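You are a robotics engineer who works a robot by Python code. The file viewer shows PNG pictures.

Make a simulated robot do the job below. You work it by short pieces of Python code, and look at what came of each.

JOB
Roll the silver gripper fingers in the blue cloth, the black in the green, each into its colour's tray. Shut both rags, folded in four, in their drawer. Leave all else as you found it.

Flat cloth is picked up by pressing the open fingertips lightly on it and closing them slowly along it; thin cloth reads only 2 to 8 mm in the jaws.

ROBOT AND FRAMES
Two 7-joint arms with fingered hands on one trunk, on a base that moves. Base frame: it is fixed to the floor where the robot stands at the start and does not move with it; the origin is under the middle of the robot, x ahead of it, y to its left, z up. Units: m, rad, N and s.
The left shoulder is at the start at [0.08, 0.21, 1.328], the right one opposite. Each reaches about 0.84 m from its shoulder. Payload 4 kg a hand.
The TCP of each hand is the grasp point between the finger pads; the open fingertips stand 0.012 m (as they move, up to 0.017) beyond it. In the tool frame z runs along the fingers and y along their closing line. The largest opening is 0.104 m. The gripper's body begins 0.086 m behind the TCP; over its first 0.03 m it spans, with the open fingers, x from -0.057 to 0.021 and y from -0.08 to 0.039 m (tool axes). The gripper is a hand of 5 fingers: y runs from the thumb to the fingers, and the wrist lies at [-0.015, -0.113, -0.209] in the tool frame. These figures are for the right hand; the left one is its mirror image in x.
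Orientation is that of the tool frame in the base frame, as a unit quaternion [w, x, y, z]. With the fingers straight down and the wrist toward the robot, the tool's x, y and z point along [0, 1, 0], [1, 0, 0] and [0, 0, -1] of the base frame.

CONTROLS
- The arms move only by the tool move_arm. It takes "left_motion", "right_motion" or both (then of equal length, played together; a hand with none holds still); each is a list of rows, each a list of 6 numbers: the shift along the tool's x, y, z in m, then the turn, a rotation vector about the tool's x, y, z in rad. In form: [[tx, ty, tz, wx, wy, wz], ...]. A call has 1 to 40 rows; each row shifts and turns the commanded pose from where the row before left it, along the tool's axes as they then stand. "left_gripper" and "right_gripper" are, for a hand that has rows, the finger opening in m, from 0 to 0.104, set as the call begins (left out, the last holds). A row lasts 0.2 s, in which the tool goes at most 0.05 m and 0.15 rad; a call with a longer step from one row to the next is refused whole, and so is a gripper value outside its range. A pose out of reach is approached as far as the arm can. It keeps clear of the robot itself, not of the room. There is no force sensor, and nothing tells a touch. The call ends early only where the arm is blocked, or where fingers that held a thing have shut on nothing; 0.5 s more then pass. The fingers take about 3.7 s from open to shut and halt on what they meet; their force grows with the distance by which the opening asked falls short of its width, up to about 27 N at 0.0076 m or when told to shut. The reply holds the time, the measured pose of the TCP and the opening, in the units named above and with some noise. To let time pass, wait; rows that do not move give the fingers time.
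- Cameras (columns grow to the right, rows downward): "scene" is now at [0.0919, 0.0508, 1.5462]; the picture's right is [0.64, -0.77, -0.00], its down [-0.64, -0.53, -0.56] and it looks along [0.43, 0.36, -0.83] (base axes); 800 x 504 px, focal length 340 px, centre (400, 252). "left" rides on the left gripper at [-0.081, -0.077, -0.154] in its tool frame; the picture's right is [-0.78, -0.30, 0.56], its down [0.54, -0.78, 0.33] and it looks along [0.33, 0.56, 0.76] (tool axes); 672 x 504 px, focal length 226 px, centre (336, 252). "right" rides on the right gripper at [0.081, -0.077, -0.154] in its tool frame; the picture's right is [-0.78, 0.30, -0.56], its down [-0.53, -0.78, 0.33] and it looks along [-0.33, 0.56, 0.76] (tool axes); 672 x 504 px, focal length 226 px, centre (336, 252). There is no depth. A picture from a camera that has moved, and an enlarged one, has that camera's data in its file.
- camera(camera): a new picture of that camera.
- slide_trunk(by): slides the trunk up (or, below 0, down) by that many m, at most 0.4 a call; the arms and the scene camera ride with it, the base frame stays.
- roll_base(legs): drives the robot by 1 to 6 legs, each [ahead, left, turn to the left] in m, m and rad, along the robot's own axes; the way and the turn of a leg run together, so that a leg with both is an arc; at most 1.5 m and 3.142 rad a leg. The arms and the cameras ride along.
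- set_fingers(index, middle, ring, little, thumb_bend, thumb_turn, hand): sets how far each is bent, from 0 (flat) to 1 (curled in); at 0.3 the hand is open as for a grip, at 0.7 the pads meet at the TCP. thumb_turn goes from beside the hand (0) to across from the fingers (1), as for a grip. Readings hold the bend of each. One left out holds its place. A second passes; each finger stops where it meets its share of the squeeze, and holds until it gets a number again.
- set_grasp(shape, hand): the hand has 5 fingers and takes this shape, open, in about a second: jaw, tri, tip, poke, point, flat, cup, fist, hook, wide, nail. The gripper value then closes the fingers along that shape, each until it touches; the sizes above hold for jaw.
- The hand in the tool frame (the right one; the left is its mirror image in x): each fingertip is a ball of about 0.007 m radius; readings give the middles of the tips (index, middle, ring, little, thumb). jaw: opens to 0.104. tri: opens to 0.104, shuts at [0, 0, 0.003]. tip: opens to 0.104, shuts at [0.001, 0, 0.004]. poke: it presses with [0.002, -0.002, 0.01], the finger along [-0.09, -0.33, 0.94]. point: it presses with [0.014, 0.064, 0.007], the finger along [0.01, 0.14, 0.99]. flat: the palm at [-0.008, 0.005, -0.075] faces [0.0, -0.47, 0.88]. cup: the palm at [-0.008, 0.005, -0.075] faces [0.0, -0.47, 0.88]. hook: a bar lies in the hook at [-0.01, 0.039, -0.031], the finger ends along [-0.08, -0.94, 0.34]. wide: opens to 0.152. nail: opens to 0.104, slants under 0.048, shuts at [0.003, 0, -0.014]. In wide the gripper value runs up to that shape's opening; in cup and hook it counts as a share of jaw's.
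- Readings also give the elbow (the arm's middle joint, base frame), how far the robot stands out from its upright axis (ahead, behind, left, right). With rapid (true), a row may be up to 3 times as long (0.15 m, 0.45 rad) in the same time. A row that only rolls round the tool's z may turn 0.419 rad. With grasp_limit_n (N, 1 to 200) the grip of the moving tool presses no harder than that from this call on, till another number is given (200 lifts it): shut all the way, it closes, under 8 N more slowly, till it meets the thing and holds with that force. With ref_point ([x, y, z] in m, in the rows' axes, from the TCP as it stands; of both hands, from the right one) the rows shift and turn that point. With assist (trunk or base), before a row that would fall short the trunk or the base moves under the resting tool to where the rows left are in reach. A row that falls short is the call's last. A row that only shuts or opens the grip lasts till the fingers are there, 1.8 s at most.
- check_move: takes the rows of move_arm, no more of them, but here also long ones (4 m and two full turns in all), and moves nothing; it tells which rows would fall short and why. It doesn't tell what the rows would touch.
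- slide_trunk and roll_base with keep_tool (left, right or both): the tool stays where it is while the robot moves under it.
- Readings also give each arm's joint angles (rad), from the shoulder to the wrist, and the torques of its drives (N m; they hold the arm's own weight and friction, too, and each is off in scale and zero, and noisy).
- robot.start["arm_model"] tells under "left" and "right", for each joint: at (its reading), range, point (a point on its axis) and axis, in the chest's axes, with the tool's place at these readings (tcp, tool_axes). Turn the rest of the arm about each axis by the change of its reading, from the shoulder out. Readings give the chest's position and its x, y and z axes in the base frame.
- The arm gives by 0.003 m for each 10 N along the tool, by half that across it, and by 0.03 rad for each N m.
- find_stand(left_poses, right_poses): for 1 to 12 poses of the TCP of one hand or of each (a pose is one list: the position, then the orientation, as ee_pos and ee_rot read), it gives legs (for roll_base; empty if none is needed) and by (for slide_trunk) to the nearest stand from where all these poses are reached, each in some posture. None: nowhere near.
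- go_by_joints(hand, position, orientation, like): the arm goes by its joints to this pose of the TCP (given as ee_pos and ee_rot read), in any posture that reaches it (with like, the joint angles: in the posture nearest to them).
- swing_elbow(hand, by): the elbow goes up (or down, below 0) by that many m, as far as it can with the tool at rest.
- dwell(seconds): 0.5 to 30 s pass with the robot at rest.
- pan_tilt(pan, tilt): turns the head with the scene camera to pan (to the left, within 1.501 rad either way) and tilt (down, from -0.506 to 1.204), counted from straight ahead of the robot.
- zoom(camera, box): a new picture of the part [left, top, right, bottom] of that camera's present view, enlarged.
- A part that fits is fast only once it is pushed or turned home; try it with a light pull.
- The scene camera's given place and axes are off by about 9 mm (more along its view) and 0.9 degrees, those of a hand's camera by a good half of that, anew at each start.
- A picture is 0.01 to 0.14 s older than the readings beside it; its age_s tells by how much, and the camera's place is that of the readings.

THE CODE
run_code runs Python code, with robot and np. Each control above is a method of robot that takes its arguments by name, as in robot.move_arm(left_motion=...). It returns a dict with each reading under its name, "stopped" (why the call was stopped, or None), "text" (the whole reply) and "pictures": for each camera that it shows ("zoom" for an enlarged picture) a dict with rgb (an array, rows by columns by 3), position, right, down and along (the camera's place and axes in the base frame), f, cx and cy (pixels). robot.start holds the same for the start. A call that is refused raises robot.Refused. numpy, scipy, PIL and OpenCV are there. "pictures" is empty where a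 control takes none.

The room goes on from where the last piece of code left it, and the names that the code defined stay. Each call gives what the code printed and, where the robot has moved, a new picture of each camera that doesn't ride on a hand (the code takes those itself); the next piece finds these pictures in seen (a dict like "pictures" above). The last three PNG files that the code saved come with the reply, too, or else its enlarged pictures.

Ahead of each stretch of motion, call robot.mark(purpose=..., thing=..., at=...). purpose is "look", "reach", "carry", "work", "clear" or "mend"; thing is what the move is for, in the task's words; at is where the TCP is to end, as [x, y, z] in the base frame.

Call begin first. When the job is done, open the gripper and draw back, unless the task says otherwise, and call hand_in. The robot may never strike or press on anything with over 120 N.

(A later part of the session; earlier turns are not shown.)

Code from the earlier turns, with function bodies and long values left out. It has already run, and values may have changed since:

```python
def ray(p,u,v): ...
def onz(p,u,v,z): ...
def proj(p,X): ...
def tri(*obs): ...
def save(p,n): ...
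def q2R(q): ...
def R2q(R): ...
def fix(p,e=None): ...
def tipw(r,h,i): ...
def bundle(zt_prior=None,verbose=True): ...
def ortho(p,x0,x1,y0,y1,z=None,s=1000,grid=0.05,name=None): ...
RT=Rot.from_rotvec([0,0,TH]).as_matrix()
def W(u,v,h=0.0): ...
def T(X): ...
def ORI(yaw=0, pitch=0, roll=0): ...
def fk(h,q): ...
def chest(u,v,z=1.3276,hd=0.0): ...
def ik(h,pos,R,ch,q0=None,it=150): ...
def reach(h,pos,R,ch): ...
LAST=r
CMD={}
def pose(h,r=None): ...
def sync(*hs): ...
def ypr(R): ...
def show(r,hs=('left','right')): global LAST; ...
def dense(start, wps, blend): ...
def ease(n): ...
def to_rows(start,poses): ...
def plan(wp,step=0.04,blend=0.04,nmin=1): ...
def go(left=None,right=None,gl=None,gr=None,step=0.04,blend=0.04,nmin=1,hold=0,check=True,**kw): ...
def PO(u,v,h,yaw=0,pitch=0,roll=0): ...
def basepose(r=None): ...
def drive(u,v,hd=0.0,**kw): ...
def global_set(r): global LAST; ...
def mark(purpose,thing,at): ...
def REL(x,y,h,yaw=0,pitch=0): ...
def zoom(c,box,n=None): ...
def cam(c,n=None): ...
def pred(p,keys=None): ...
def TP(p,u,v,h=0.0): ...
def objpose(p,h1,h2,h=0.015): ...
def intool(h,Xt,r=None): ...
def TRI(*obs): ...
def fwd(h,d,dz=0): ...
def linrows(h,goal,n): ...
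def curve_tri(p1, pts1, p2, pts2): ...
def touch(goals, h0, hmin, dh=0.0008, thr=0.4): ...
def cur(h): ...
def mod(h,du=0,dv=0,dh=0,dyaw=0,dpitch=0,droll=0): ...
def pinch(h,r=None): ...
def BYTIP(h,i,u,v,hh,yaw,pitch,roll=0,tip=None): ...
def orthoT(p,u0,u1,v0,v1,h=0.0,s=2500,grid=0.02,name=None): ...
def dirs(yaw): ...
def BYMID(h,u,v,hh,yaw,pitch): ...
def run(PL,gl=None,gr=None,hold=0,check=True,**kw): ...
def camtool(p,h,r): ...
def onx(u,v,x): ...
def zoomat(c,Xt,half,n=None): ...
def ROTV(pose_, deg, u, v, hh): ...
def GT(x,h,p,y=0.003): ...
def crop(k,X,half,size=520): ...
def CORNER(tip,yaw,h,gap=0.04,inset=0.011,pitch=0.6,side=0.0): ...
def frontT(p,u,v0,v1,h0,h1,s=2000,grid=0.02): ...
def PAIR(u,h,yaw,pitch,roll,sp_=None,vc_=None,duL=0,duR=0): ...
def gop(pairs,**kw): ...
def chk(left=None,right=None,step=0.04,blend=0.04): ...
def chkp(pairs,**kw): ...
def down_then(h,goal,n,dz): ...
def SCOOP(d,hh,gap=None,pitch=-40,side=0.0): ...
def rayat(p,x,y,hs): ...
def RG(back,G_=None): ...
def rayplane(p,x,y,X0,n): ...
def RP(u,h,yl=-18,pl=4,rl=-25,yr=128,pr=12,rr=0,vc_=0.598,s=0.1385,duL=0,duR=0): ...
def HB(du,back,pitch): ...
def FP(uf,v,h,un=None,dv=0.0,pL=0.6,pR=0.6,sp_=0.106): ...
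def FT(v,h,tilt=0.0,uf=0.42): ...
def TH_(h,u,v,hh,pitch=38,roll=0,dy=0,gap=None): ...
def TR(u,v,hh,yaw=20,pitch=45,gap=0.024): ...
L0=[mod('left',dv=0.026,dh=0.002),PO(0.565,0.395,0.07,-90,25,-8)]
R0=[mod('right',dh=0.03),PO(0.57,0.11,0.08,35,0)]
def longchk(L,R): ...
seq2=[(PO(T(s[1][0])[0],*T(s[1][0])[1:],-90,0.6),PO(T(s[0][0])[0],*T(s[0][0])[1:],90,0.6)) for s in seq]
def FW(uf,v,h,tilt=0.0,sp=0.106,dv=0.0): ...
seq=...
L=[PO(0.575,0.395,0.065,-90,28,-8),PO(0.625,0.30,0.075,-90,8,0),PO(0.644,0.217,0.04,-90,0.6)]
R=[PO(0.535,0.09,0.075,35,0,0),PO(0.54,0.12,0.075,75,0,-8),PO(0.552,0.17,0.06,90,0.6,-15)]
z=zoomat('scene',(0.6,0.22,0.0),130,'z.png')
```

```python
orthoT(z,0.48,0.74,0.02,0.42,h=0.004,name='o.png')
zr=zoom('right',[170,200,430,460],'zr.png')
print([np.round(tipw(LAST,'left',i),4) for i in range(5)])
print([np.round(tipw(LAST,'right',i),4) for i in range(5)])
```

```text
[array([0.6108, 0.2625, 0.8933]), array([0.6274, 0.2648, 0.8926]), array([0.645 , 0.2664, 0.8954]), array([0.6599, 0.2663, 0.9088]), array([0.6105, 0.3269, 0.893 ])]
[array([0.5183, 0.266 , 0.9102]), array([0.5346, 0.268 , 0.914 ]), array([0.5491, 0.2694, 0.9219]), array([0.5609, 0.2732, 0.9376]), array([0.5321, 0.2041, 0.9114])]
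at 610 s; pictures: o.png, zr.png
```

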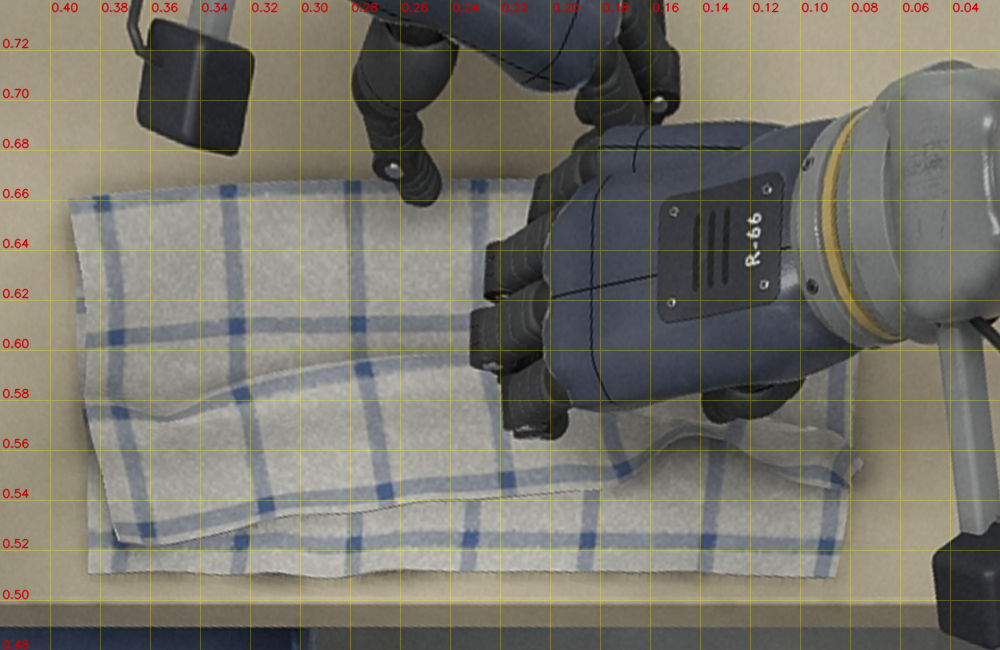

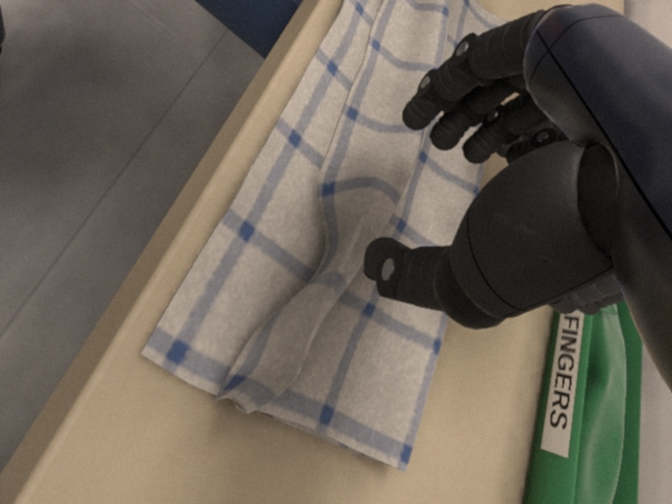

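```python
mark('work','white rag',W(0.530,0.2205,0.0085))
go(left=[PO(0.644,0.216,0.02,-90,0.6),PO(0.644,0.216,0.0055,-90,0.6)],right=[PO(0.559,0.207,0.04,90,0.6,-15),PO(0.560,0.208,0.02,90,0.6,-15),PO(0.560,0.208,0.008,90,0.6,-15)],step=0.018,blend=0.01)
go(right=[PO(0.545,0.214,0.008,90,0.6,-15)],step=0.006)
z=zoomat('scene',(0.6,0.22,0.0),130,'z.png')
orthoT(z,0.48,0.74,0.02,0.42,h=0.004,name='o.png')
pl=cam('left','l.png'); zr=zoom('right',[170,130,490,400],'zr.png')
```

```text
t612.1 left [0.6442 0.2173 0.0081] [-90.2   0.7   0.2] err mm [0.2 1.3 2.6] deg 0.3 gap 0.0483 tq [-0.42, 11.07, 2.33, 2.88, 0.46, 0.1, 0.04]
t612.1 right [0.5593 0.2082 0.0097] [ 90.    0.6 -15.2] err mm [-0.7  0.2  1.7] deg 0.2 gap 0.0455 tq [-0.97, 4.95, 1.12, 4.51, 0.32, 0.28, 0.0]
t613.5 right [0.5447 0.214  0.0095] [ 89.9   0.6 -15.2] err mm [-0.3  0.   1.5] deg 0.3 gap 0.0476 tq [-0.67, 3.64, 0.44, 5.24, 0.61, -0.04, -0.01]
at 614 s; pictures: scene, o.png, l.png, zr.png
```

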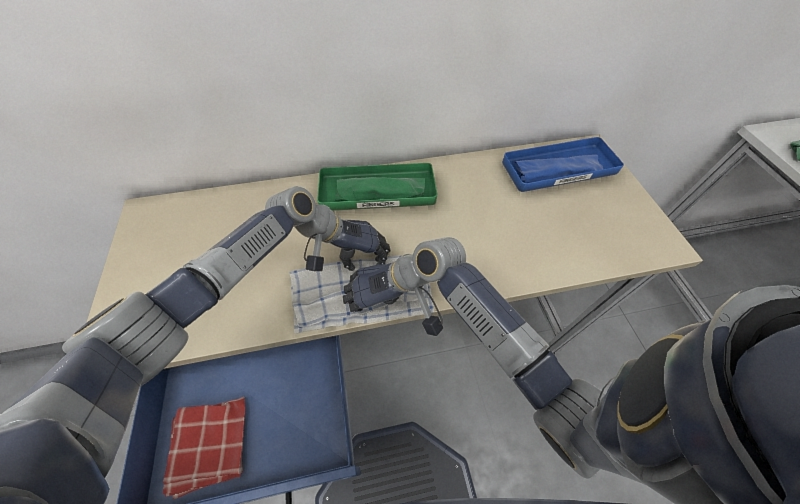

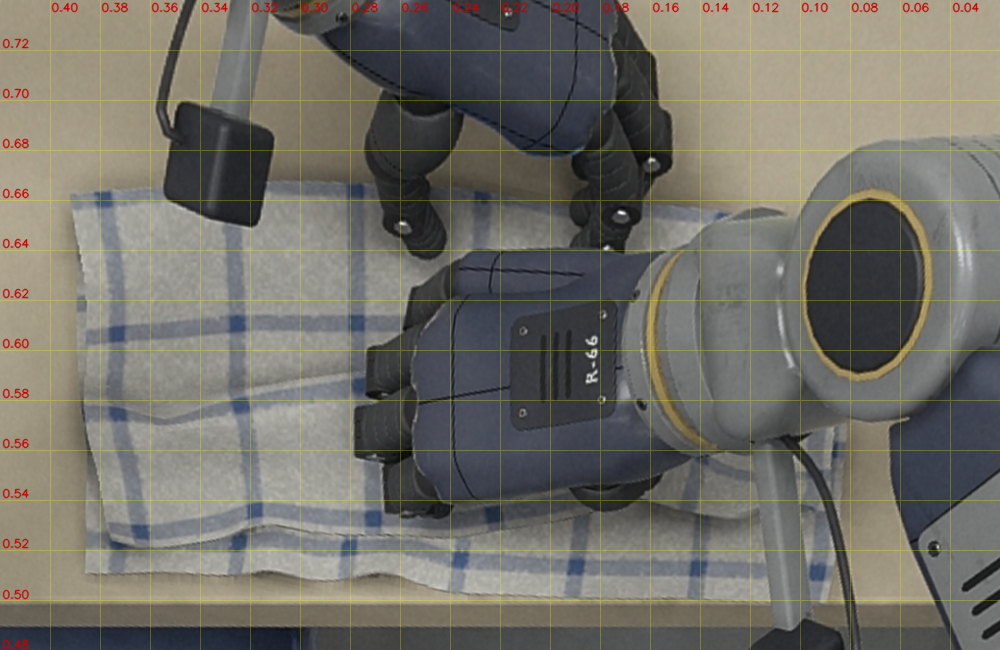

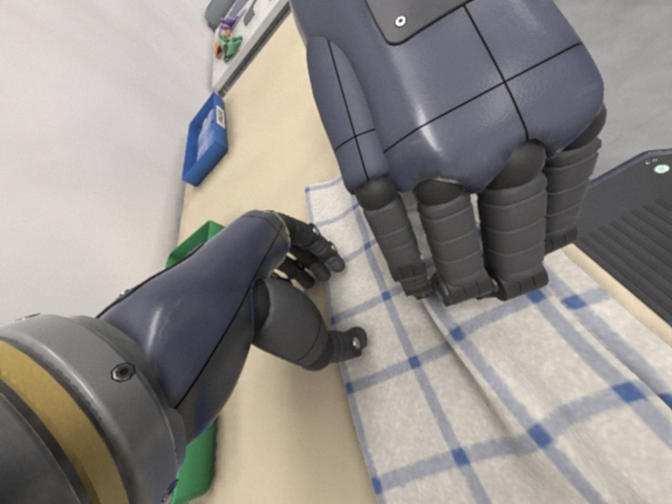

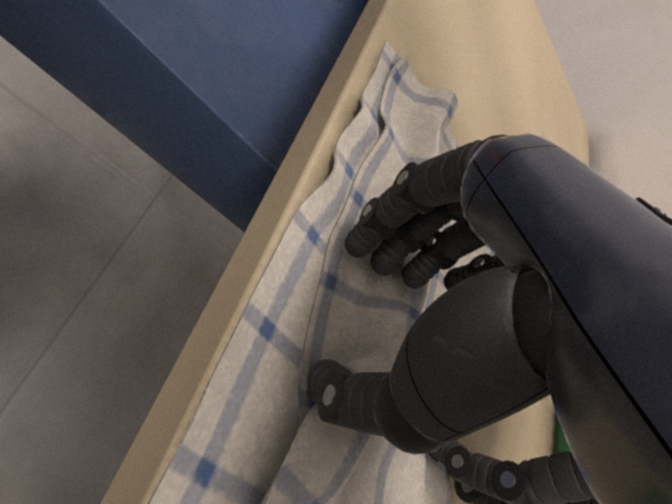

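```python
go(left=[PO(0.644,0.216,0.0015,-90,-1.0)],right=[PO(0.545,0.214,0.0092,90,0.6,-15)],step=0.006)
go(right=[PO(0.529,0.220,0.0092,90,0.6,-15)],step=0.006)
z=zoomat('scene',(0.6,0.22,0.0),130,'z.png')
orthoT(z,0.48,0.74,0.02,0.42,h=0.004,name='o.png')
pl=cam('left','l.png'); zr=zoom('right',[170,130,490,400],'zr.png')
print([np.round(T(tipw(LAST,'left',i)),4) for i in range(5)])
print([np.round(T(tipw(LAST,'right',i)),4) for i in range(5)])
```

```text
t614.5 left [0.6445 0.2158 0.0081] [-90.1  -0.4  -0.1] err mm [ 0.5 -0.2  6.6] deg 0.7 gap 0.0473 tq [-0.28, 9.1, 0.85, 1.71, -0.42, 0.16, -0.06]
t614.5 right [0.5437 0.2147 0.0102] [ 90.    0.6 -15.1] err mm [-1.3  0.7  1. ] deg 0.1 gap 0.0465 tq [-0.86, 4.23, 0.68, 4.92, 0.59, 0.14, -0.06]
t615.9 right [0.5282 0.2209 0.0104] [ 90.    0.5 -15.1] err mm [-0.8  0.9  1.2] deg 0.2 gap 0.0473 tq [-0.67, 3.26, 0.55, 5.62, 0.61, 0.11, -0.01]
[array([0.6382, 0.1855, 0.0041]), array([0.6559, 0.1844, 0.0043]), array([0.6729, 0.1844, 0.0066]), array([0.6877, 0.1822, 0.0199]), array([0.6444, 0.2474, 0.0047])]
[array([0.5233, 0.2517, 0.0059]), array([0.5398, 0.2517, 0.0097]), array([0.5543, 0.2513, 0.0176]), array([0.5664, 0.2537, 0.0333]), array([0.5289, 0.1895, 0.0069])]
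at 616 s; pictures: scene, o.png, l.png, zr.png
```

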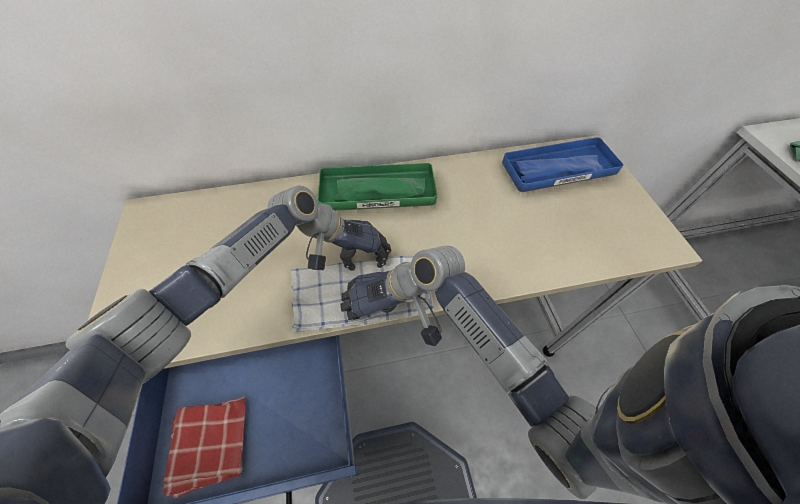

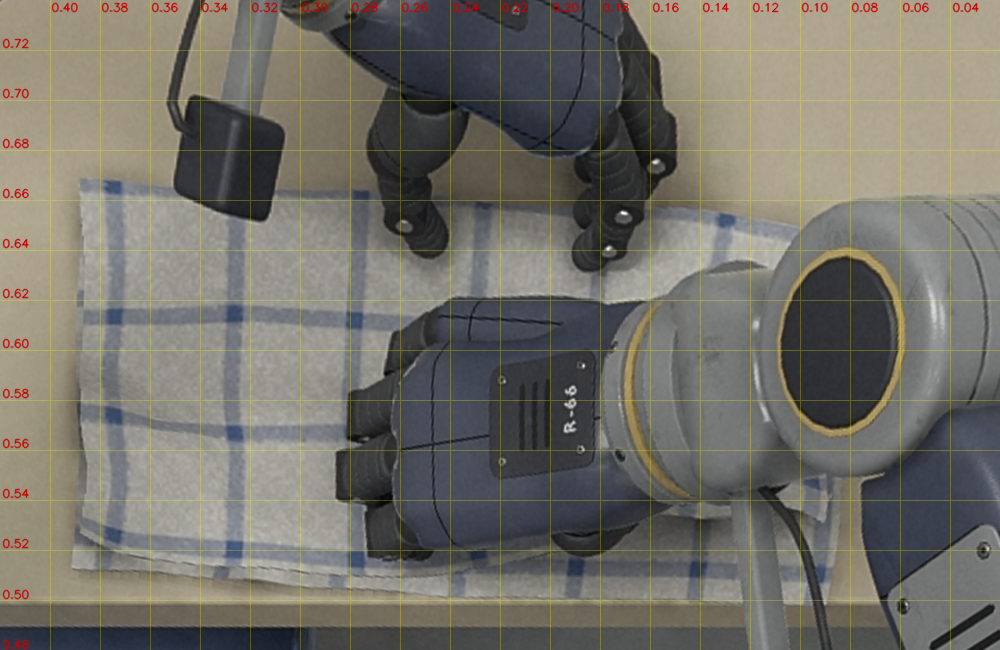

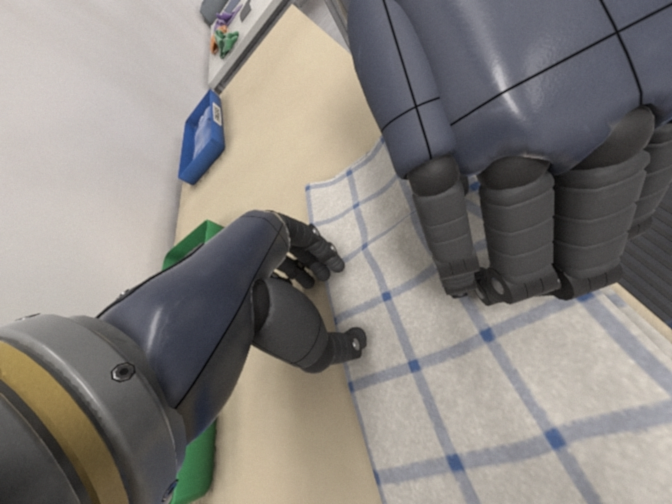

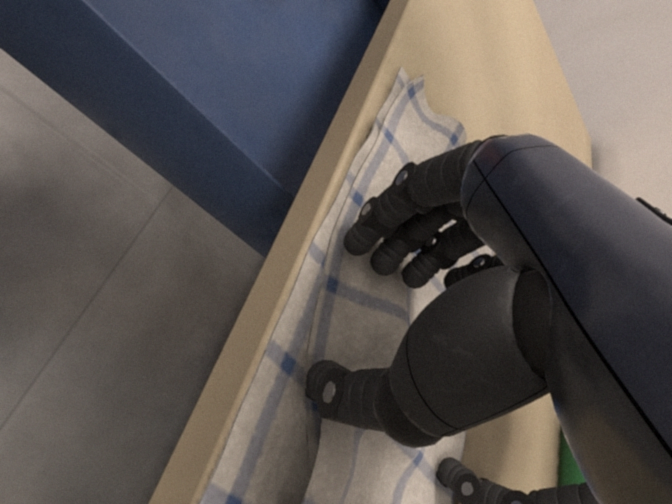

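```python
go(left=[PO(0.644,0.216,0.0025,-90,-0.5)],right=[PO(0.523,0.221,0.0092,90,0.6,-15)],step=0.006)
mark('reach','white rag',W(0.532,0.221,0.0045))
go(left=[PO(0.644,0.216,0.0045,-90,0.6)],right=[PO(0.524,0.221,0.019,90,0.6,-10),PO(0.532,0.221,0.019,90,0.6,-3),PO(0.532,0.221,0.005,90,0.6,0)],step=0.012,blend=0.004)
z=zoomat('scene',(0.6,0.22,0.0),130,'z.png')
orthoT(z,0.48,0.74,0.02,0.42,h=0.004,name='o.png')
zr=zoom('right',[170,130,490,400],'zr.png')
print([np.round(T(tipw(LAST,'left',i)),4) for i in range(5)])
print([np.round(T(tipw(LAST,'right',i)),4) for i in range(5)])
```

```text
t616.8 left [0.6447 0.2159 0.0081] [-90.2   0.    0.2] err mm [ 0.7 -0.1  5.6] deg 0.6 gap 0.0486 tq [-0.33, 9.05, 0.96, 1.79, -0.28, 0.03, 0.0]
t616.8 right [0.5218 0.2215 0.0107] [ 90.    0.5 -15.1] err mm [-1.2  0.5  1.5] deg 0.2 gap 0.0465 tq [-1.0, 2.77, 0.21, 5.58, 0.7, 0.28, 0.0]
t619.3 left [0.6444 0.2159 0.0083] [-89.9   0.6   0.1] err mm [ 0.4 -0.1  3.8] deg 0.1 gap 0.0483 tq [-0.53, 10.82, 1.95, 2.46, 0.19, 0.23, 0.01]
t619.3 right [0.5309 0.2216 0.0094] [90.   0.7 -0.2] err mm [-1.1  0.6  4.4] deg 0.2 gap 0.0476 tq [-0.83, 6.04, 0.94, 3.47, 0.05, 0.22, -0.11]
[array([0.6386, 0.1846, 0.0052]), array([0.6549, 0.1846, 0.0043]), array([0.6727, 0.1843, 0.0075]), array([0.6875, 0.1824, 0.0208]), array([0.6439, 0.2471, 0.0046])]
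[array([0.5245, 0.2525, 0.0053]), array([0.5419, 0.2525, 0.0059]), array([0.558 , 0.252 , 0.0097]), array([0.5738, 0.2544, 0.0218]), array([0.5309, 0.1888, 0.0053])]
at 619 s; pictures: scene, z.png, o.png, zr.png
```

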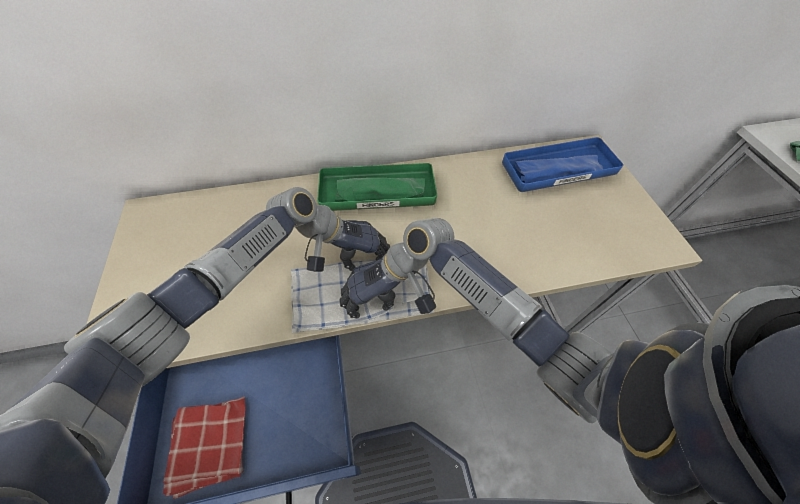

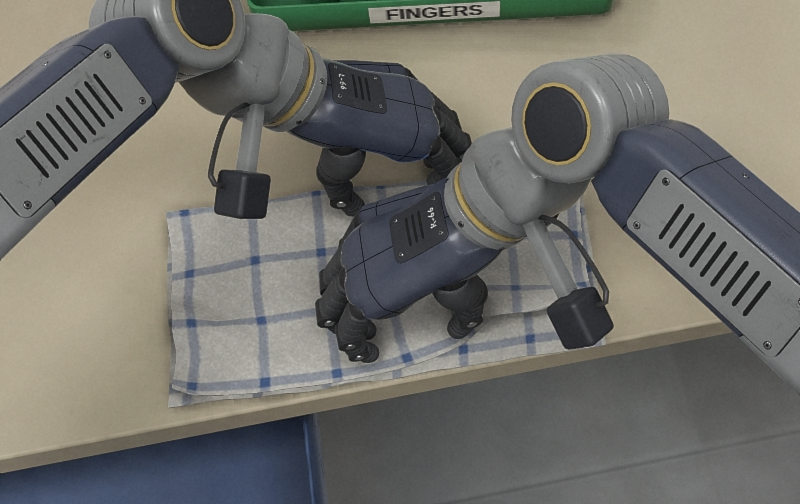

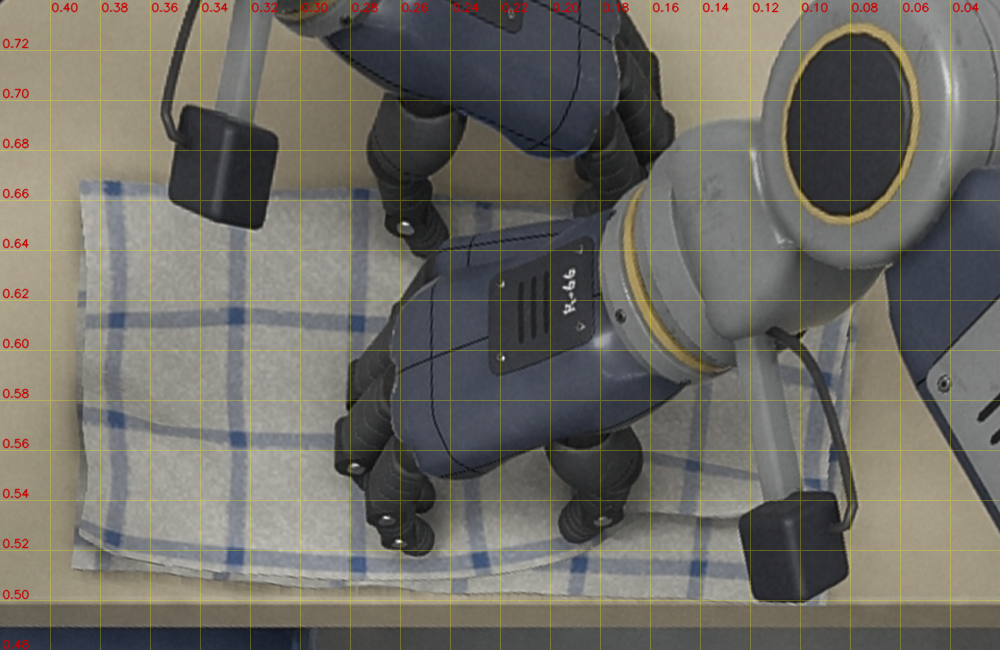

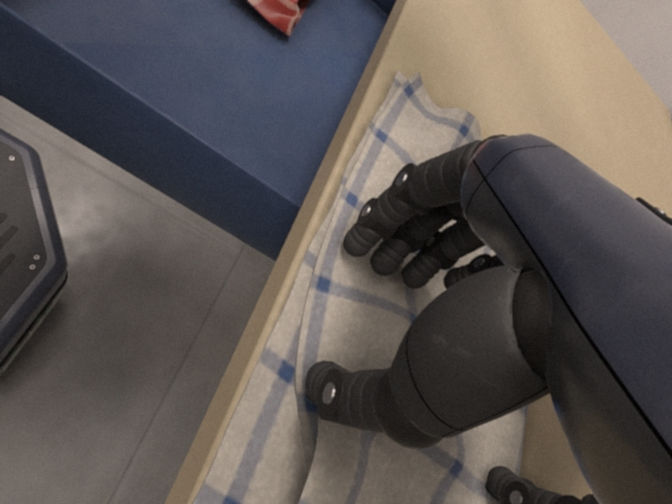

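```python
mark('work','white rag',W(0.644,0.216,0.0045))
run({'left':[CMD['left']]*6,'right':[CMD['right']]*6},gl=0,gr=0,hold=3,grasp_limit_n=16)
print(pinch('left'),pinch('right'))
z=zoomat('scene',(0.6,0.22,0.0),130,'z.png')
zr=zoom('right',[170,130,490,400],'zr.png'); zl=zoom('left',[200,130,520,400],'zl.png')
```

```text
t623.2 left [0.644  0.2173 0.01  ] [-89.9   0.9   0.2] err mm [0.  1.3 5.5] deg 0.4 gap 0.0 tq [-0.37, 9.63, 1.66, 2.12, -0.03, 0.44, -0.08]
t623.2 right [0.5315 0.2222 0.0095] [89.9  0.8 -0.2] err mm [-0.5  1.2  4.5] deg 0.3 gap 0.0 tq [-0.39, 5.49, 0.8, 3.33, -0.01, -0.25, -0.08]
[0.0175 0.0193] [0.017  0.0193]
at 623 s; pictures: scene, z.png, zr.png, zl.png
```

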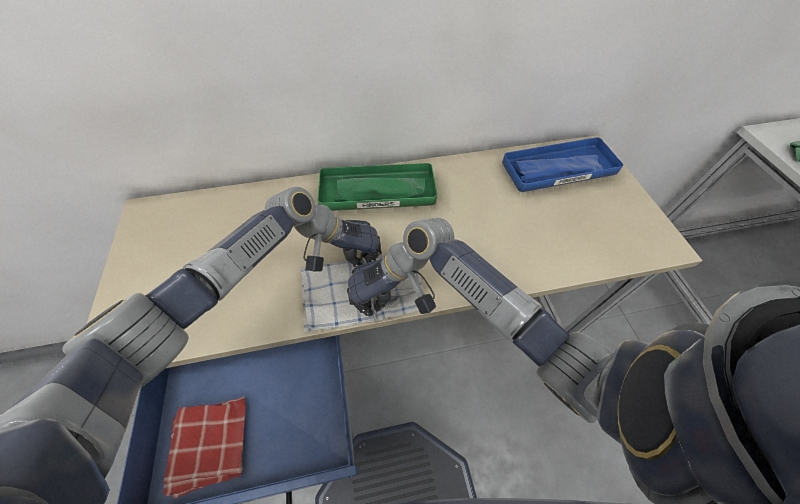

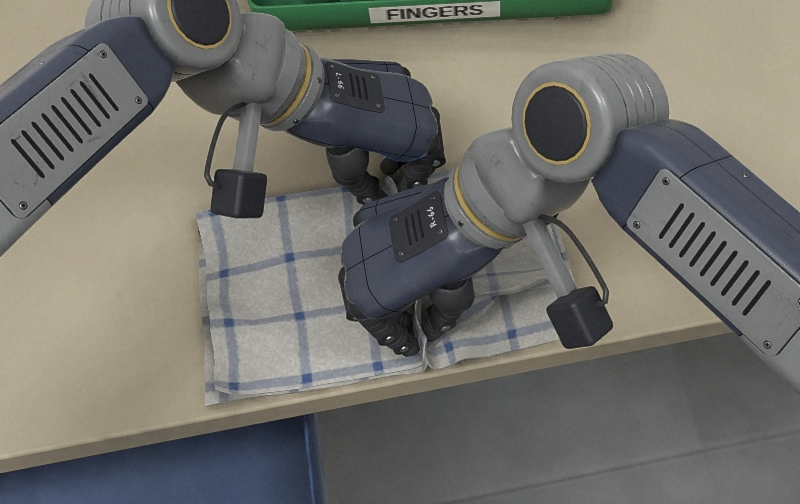

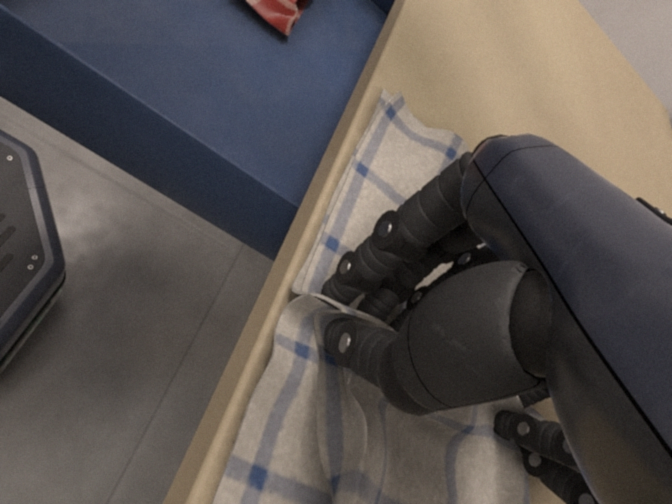

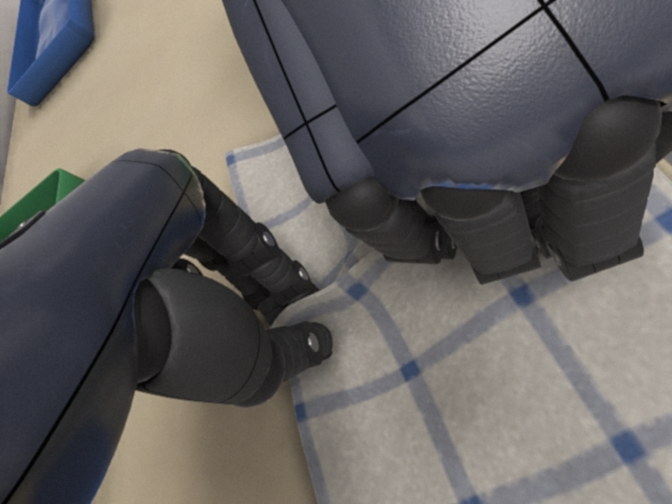

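```python
mark('carry','white rag',W(0.62,0.225,0.19))
SP=0.111
gop([FW(0.644,0.216,0.06,sp=0.112,dv=0.005),FW(0.644,0.217,0.14,sp=SP,dv=0.005),FW(0.625,0.225,0.19,sp=SP,dv=0.002)],step=0.025,blend=0.02)
print(pinch('left'),pinch('right'))
z=zoomat('scene',(0.58,0.22,0.1),130,'z.png')
pr=cam('right','r.png'); pl=cam('left','l.png')
```

```text
t626.0 left [0.625  0.2264 0.1915] [-89.9   0.8  -0. ] err mm [0.  1.4 1.5] deg 0.2 gap 0.0 tq [-0.26, 11.51, 4.53, 2.42, 0.61, 0.61, 0.01]
t626.0 right [0.5136 0.2272 0.19  ] [90.   0.7 -0. ] err mm [-0.4  0.2  0. ] deg 0.1 gap 0.0 tq [-0.32, 8.09, 2.72, 3.89, 0.55, 0.66, -0.08]
[0.0153 0.0188] [0.0174 0.0205]
at 627 s; pictures: scene, z.png, r.png, l.png
```

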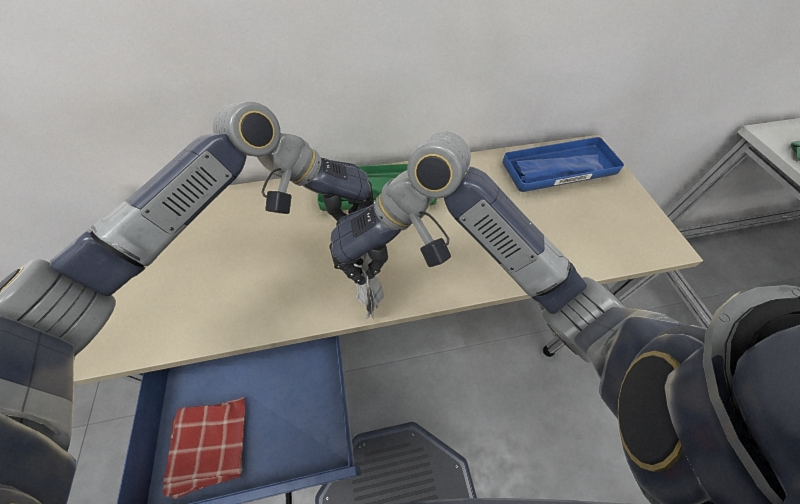

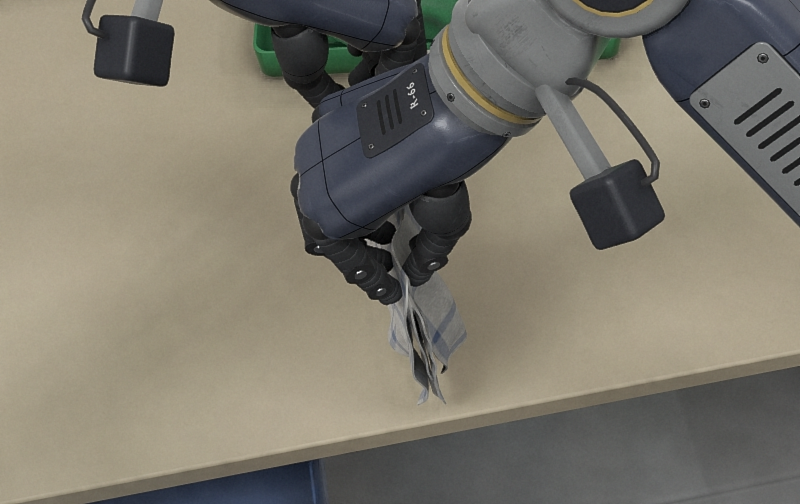

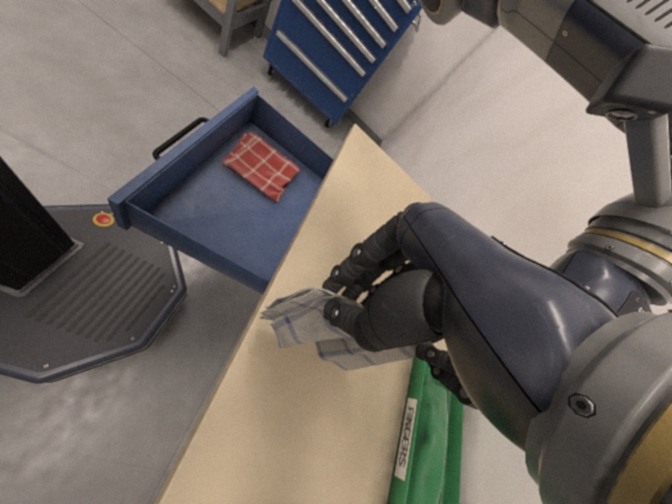

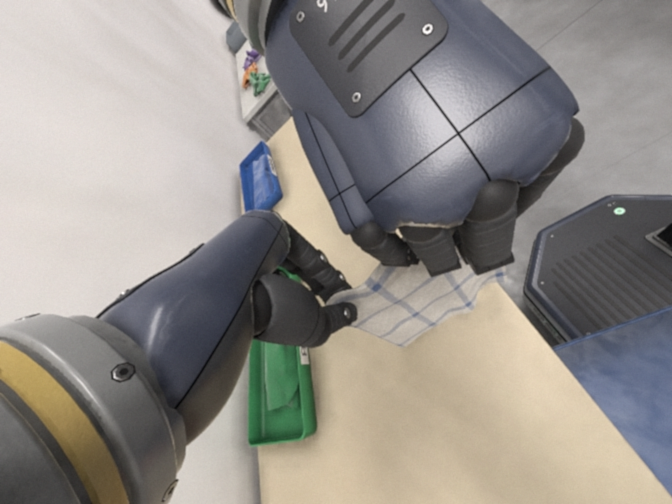

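```python
zs=zoomat('scene',(0.53,0.222,0.09),66,'zs.png')
zr=zoom('right',[240,250,440,400],'zr.png'); zl=zoom('left',[320,220,540,385],'zl.png')
print(T(fix(zs)['position']),T(fix(zr)['position']),T(fix(zl)['position']))
```

```text
[0.2267 0.2249 0.687 ] [0.4313 0.1513 0.3386] [0.5473 0.3021 0.3493]
at 628 s; pictures: zs.png, zr.png, zl.png
```

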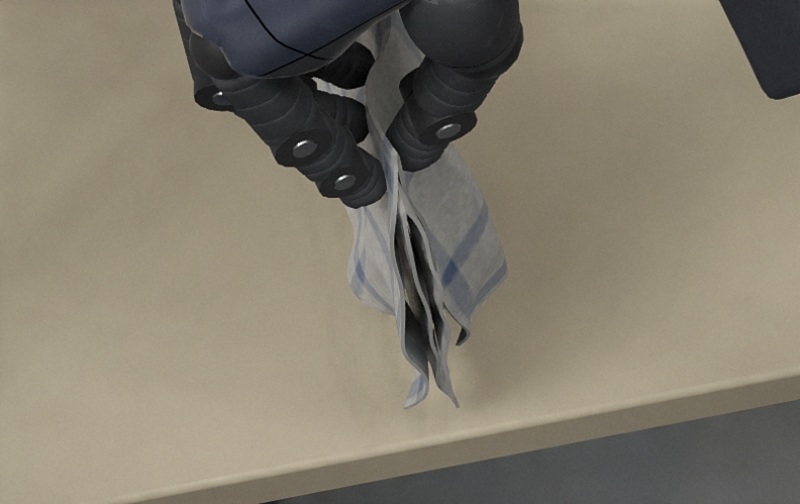

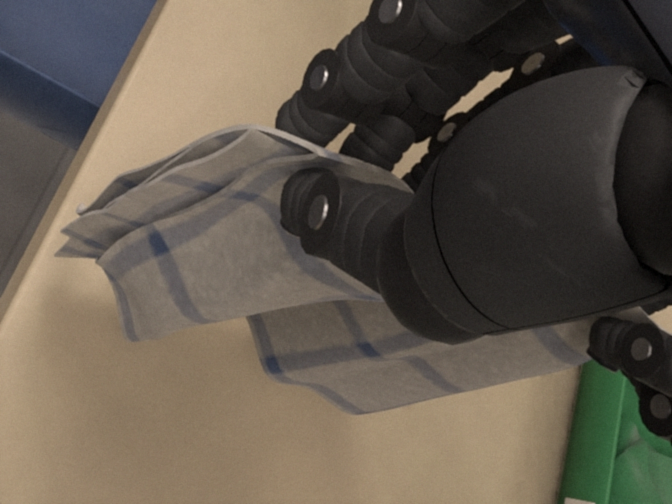

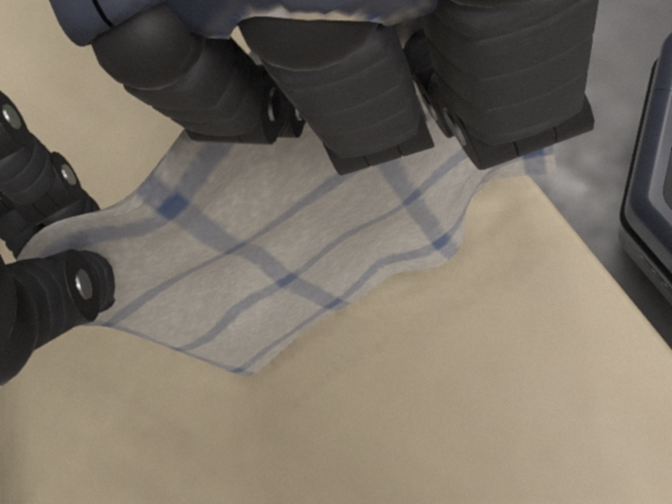

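```python
print(TRI((zs,458,407),(zr,55,256)))
print(TRI((zs,406,407),(zr,78,210)))
print(TRI((zs,458,345),(zr,98,262)))
print(TRI((zs,507,270),(zr,132,340)))
print(TRI((zs,352,285),(zl,455,257)))
for hh in (0.02,0.03,0.04,0.05): print(hh,TP(zl,248,375,hh),TP(zr,360,412,hh))
```

```text
(array([0.5049, 0.2117, 0.0182]), [[-1.3, -1.2], [-1.6, 0.6]])
(array([0.5026, 0.2287, 0.0307]), [[0.3, 0.2], [0.3, -0.0]])
(array([0.5111, 0.2089, 0.0554]), [[-1.5, -1.7], [-2.2, 0.6]])
(array([0.5308, 0.1887, 0.0646]), [[-2.1, -2.7], [-3.4, 0.7]])
(array([0.5478, 0.241 , 0.0369]), [[-2.0, 1.5], [-2.2, -1.5]])
0.02 [0.6488 0.2463 0.02  ] [0.6655 0.2064 0.02  ]
0.03 [0.6457 0.248  0.03  ] [0.6581 0.2047 0.03  ]
0.04 [0.6427 0.2497 0.04  ] [0.6508 0.203  0.04  ]
0.05 [0.6396 0.2514 0.05  ] [0.6434 0.2012 0.05  ]
at 628 s; pictures: none, as the robot has not moved
```

```python
mark('carry','white rag',W(0.422,0.347,0.015))
P=[FW(0.54,0.29,0.20,sp=SP),FW(0.44,0.36,0.19,sp=SP),FW(0.422,0.368,0.10,sp=SP),FW(0.422,0.362,0.05,3,sp=SP),FW(0.422,0.347,0.016,6,sp=SP)]
c=chkp(P,step=0.03,blend=0.035);print(c)
if c[0]:
    gop(P,step=0.03,blend=0.035)
    print(pinch('left'),pinch('right'))
    zs=zoomat('scene',(0.35,0.36,-0.09),110,'zs.png')
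    pr=cam('right','r.png'); pl=cam('left','l.png')
```

```text
(True, 15, '')
t631.2 left [0.422  0.3482 0.0164] [-90.1   6.7   0.1] err mm [0.  1.2 0.4] deg 0.1 gap 0.0 tq [0.34, 4.13, 2.36, 5.14, 0.74, 0.27, 0.07]
t631.2 right [0.3098 0.3471 0.0166] [90.  -5.1  0.3] err mm [-1.2  0.1  0.6] deg 0.4 gap 0.0 tq [0.0, 2.33, 1.2, 6.17, 0.09, 0.79, -0.01]
[0.0153 0.0188] [0.0174 0.0205]
at 632 s; pictures: scene, zs.png, r.png, l.png
```

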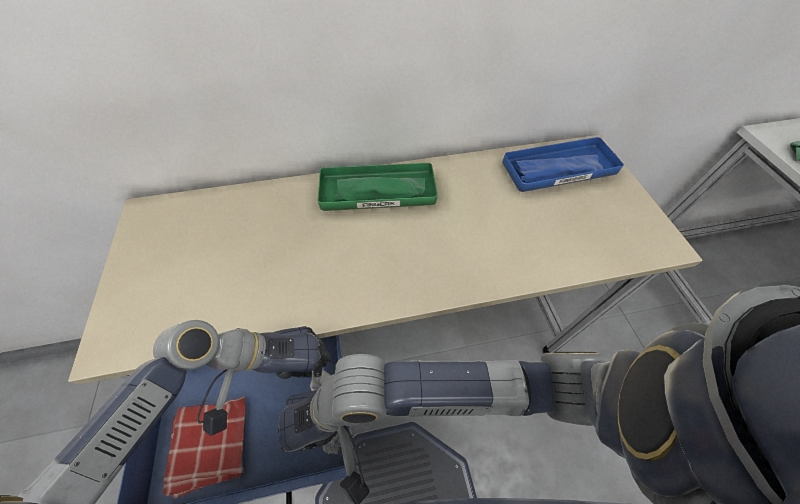

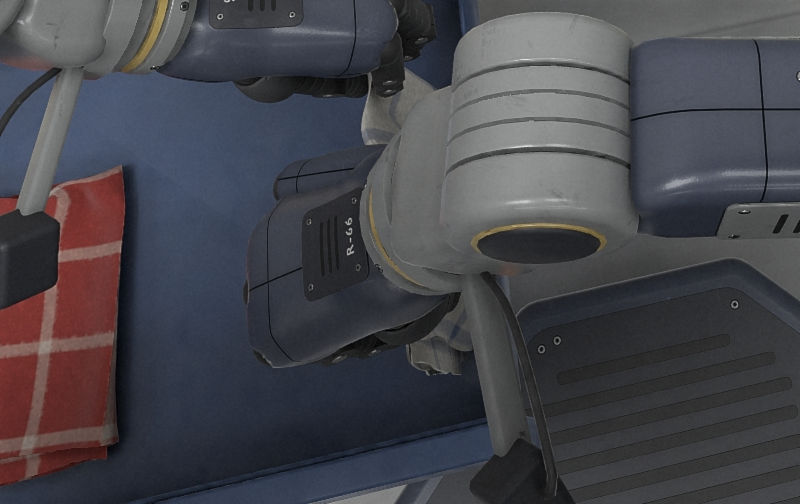

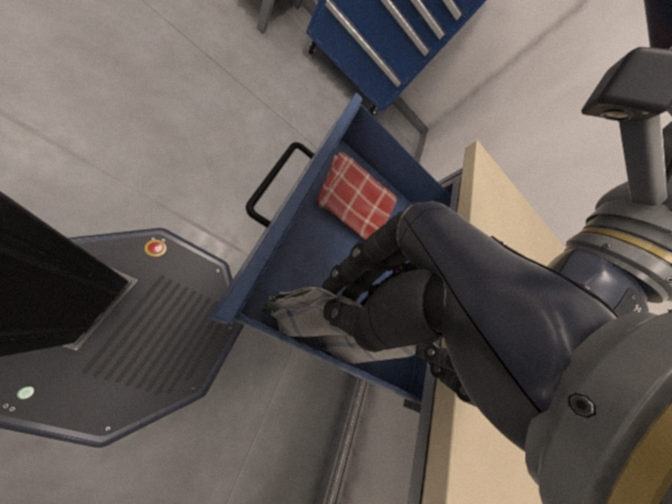

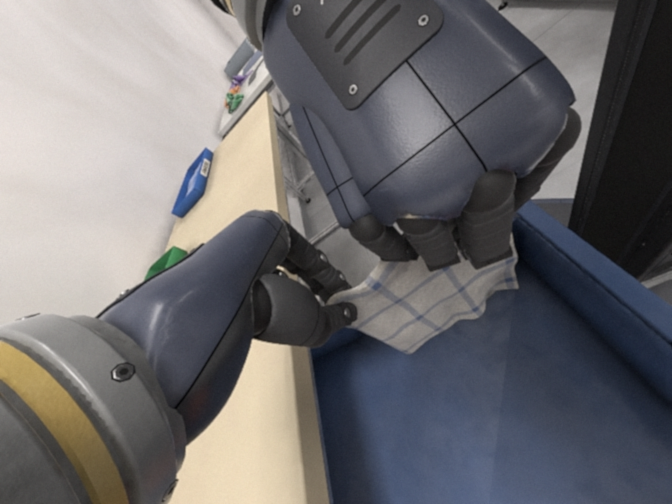

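```python
mark('work','white rag',W(0.422,0.503,-0.146))
P=[FW(0.422,0.353,0.004,8,sp=SP),FW(0.422,0.388,-0.020,11,sp=SP),FW(0.422,0.422,-0.052,14,sp=SP)]
gop(P,step=0.016,blend=0.01)
print(pinch('left'),pinch('right'))
zs=zoomat('scene',(0.35,0.39,-0.12),100,'zs.png')
zr=zoom('right',[200,240,470,440],'zr.png'); zl=zoom('left',[300,180,570,385],'zl.png')
```

```text
t634.3 left [ 0.4217  0.423  -0.0511] [-89.9  14.5   0.1] err mm [-0.3  1.   0.9] deg 0.2 gap 0.0 tq [-0.13, 5.53, 2.33, 4.49, 0.9, -0.28, 0.06]
t634.3 right [ 0.31    0.4224 -0.051 ] [ 90.  -13.3   0.2] err mm [-1.   0.4  1. ] deg 0.3 gap 0.0 tq [-0.89, 8.25, 2.31, 6.02, -0.05, 0.46, -0.02]
[0.0163 0.0188] [0.0169 0.0205]
at 635 s; pictures: scene, zs.png, zr.png, zl.png
```

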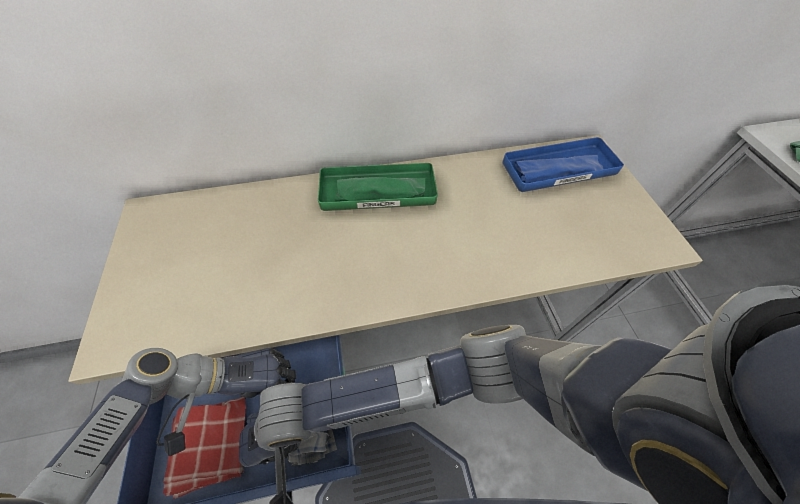

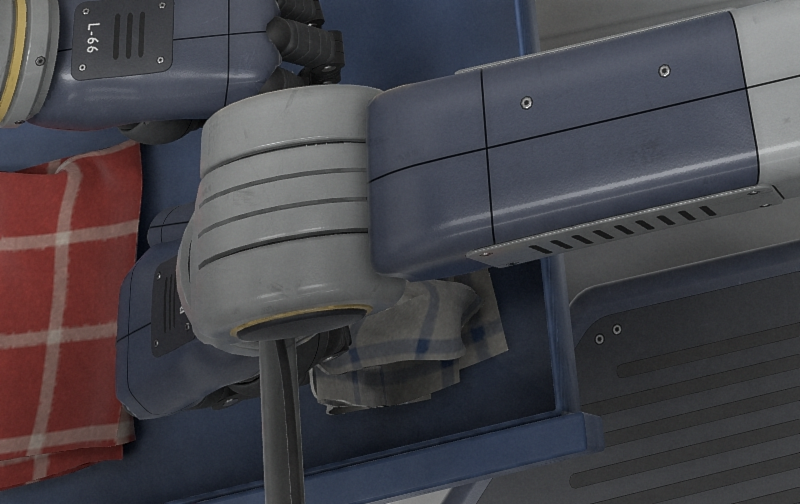

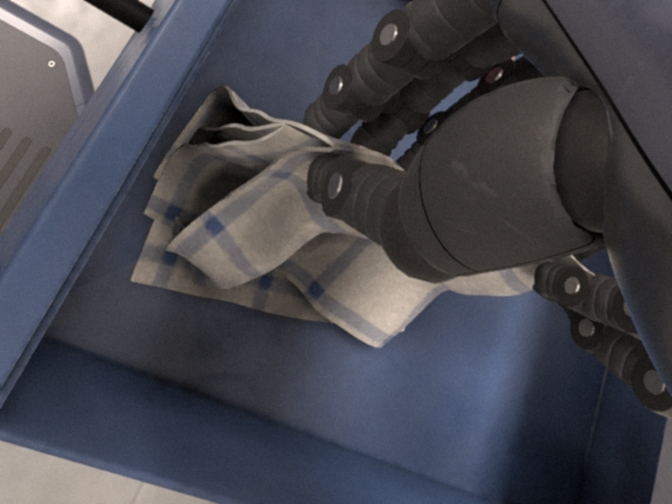

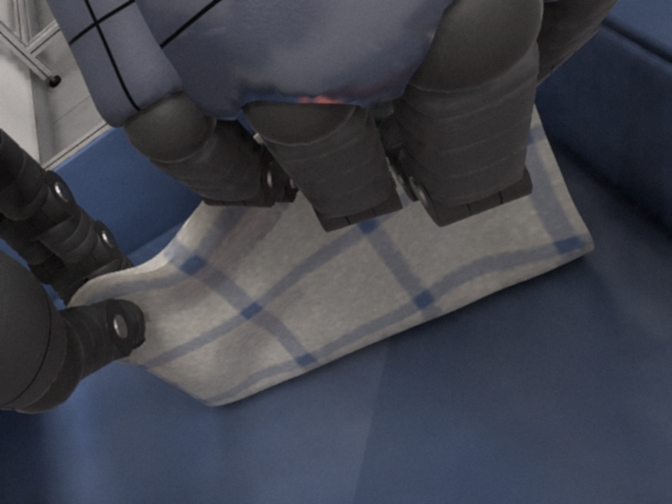

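```python
print(TRI((zs,507,351),(zr,131,281)))
print(TRI((zs,459,381),(zr,145,213)))
print(TRI((zs,431,400),(zr,153,178)))
print(TRI((zs,466,357),(zr,168,247)))
print('far top',TP(zr,380,347,-0.16),TP(zr,380,347,-0.15),'bottom edge',TP(zr,330,322,-0.165))
print('bend of lower half',TP(zl,215,404,-0.155),TP(zl,592,250,-0.155))
zr2=zoom('right',[230,260,390,390],'zr.png')
```

```text
(array([ 0.2983,  0.345 , -0.1576]), [[-1.0, -1.3], [-2.1, 0.2]])
(array([ 0.2897,  0.3717, -0.1601]), [[-0.9, -1.0], [-1.6, 0.2]])
(array([ 0.2838,  0.3862, -0.1554]), [[-1.2, -1.2], [-2.1, 0.3]])
(array([ 0.2988,  0.3641, -0.1366]), [[-2.7, -2.6], [-4.8, 1.2]])
far top [ 0.4361  0.362  -0.16  ] [ 0.4285  0.3629 -0.15  ] bottom edge [ 0.4047  0.3626 -0.165 ]
bend of lower half [ 0.441   0.4256 -0.155 ] [ 0.2866  0.4332 -0.155 ]
at 635 s; pictures: zr.png
```

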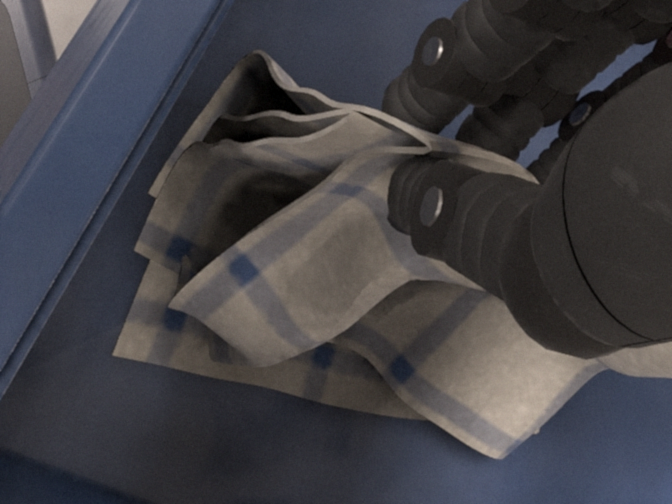

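```python
gop([FW(0.422,0.444,-0.050,14,sp=SP)],step=0.008)
zs=zoomat('scene',(0.35,0.39,-0.12),100,'zs.png')
zr=zoom('right',[200,240,470,440],'zr.png'); zl=zoom('left',[300,180,570,385],'zl.png')
```

```text
t636.4 left [ 0.4222  0.4445 -0.0492] [-89.9  14.5   0.1] err mm [0.2 0.5 0.8] deg 0.2 gap 0.0 tq [-0.2, 5.2, 2.49, 4.28, 0.95, -0.27, 0.03]
t636.4 right [ 0.3104  0.4434 -0.0495] [ 90.  -13.3   0.2] err mm [-0.6 -0.6  0.5] deg 0.3 gap 0.0 tq [-0.22, 8.54, 2.13, 5.83, -0.03, 0.62, -0.1]
at 636 s; pictures: scene, zs.png, zr.png, zl.png
```

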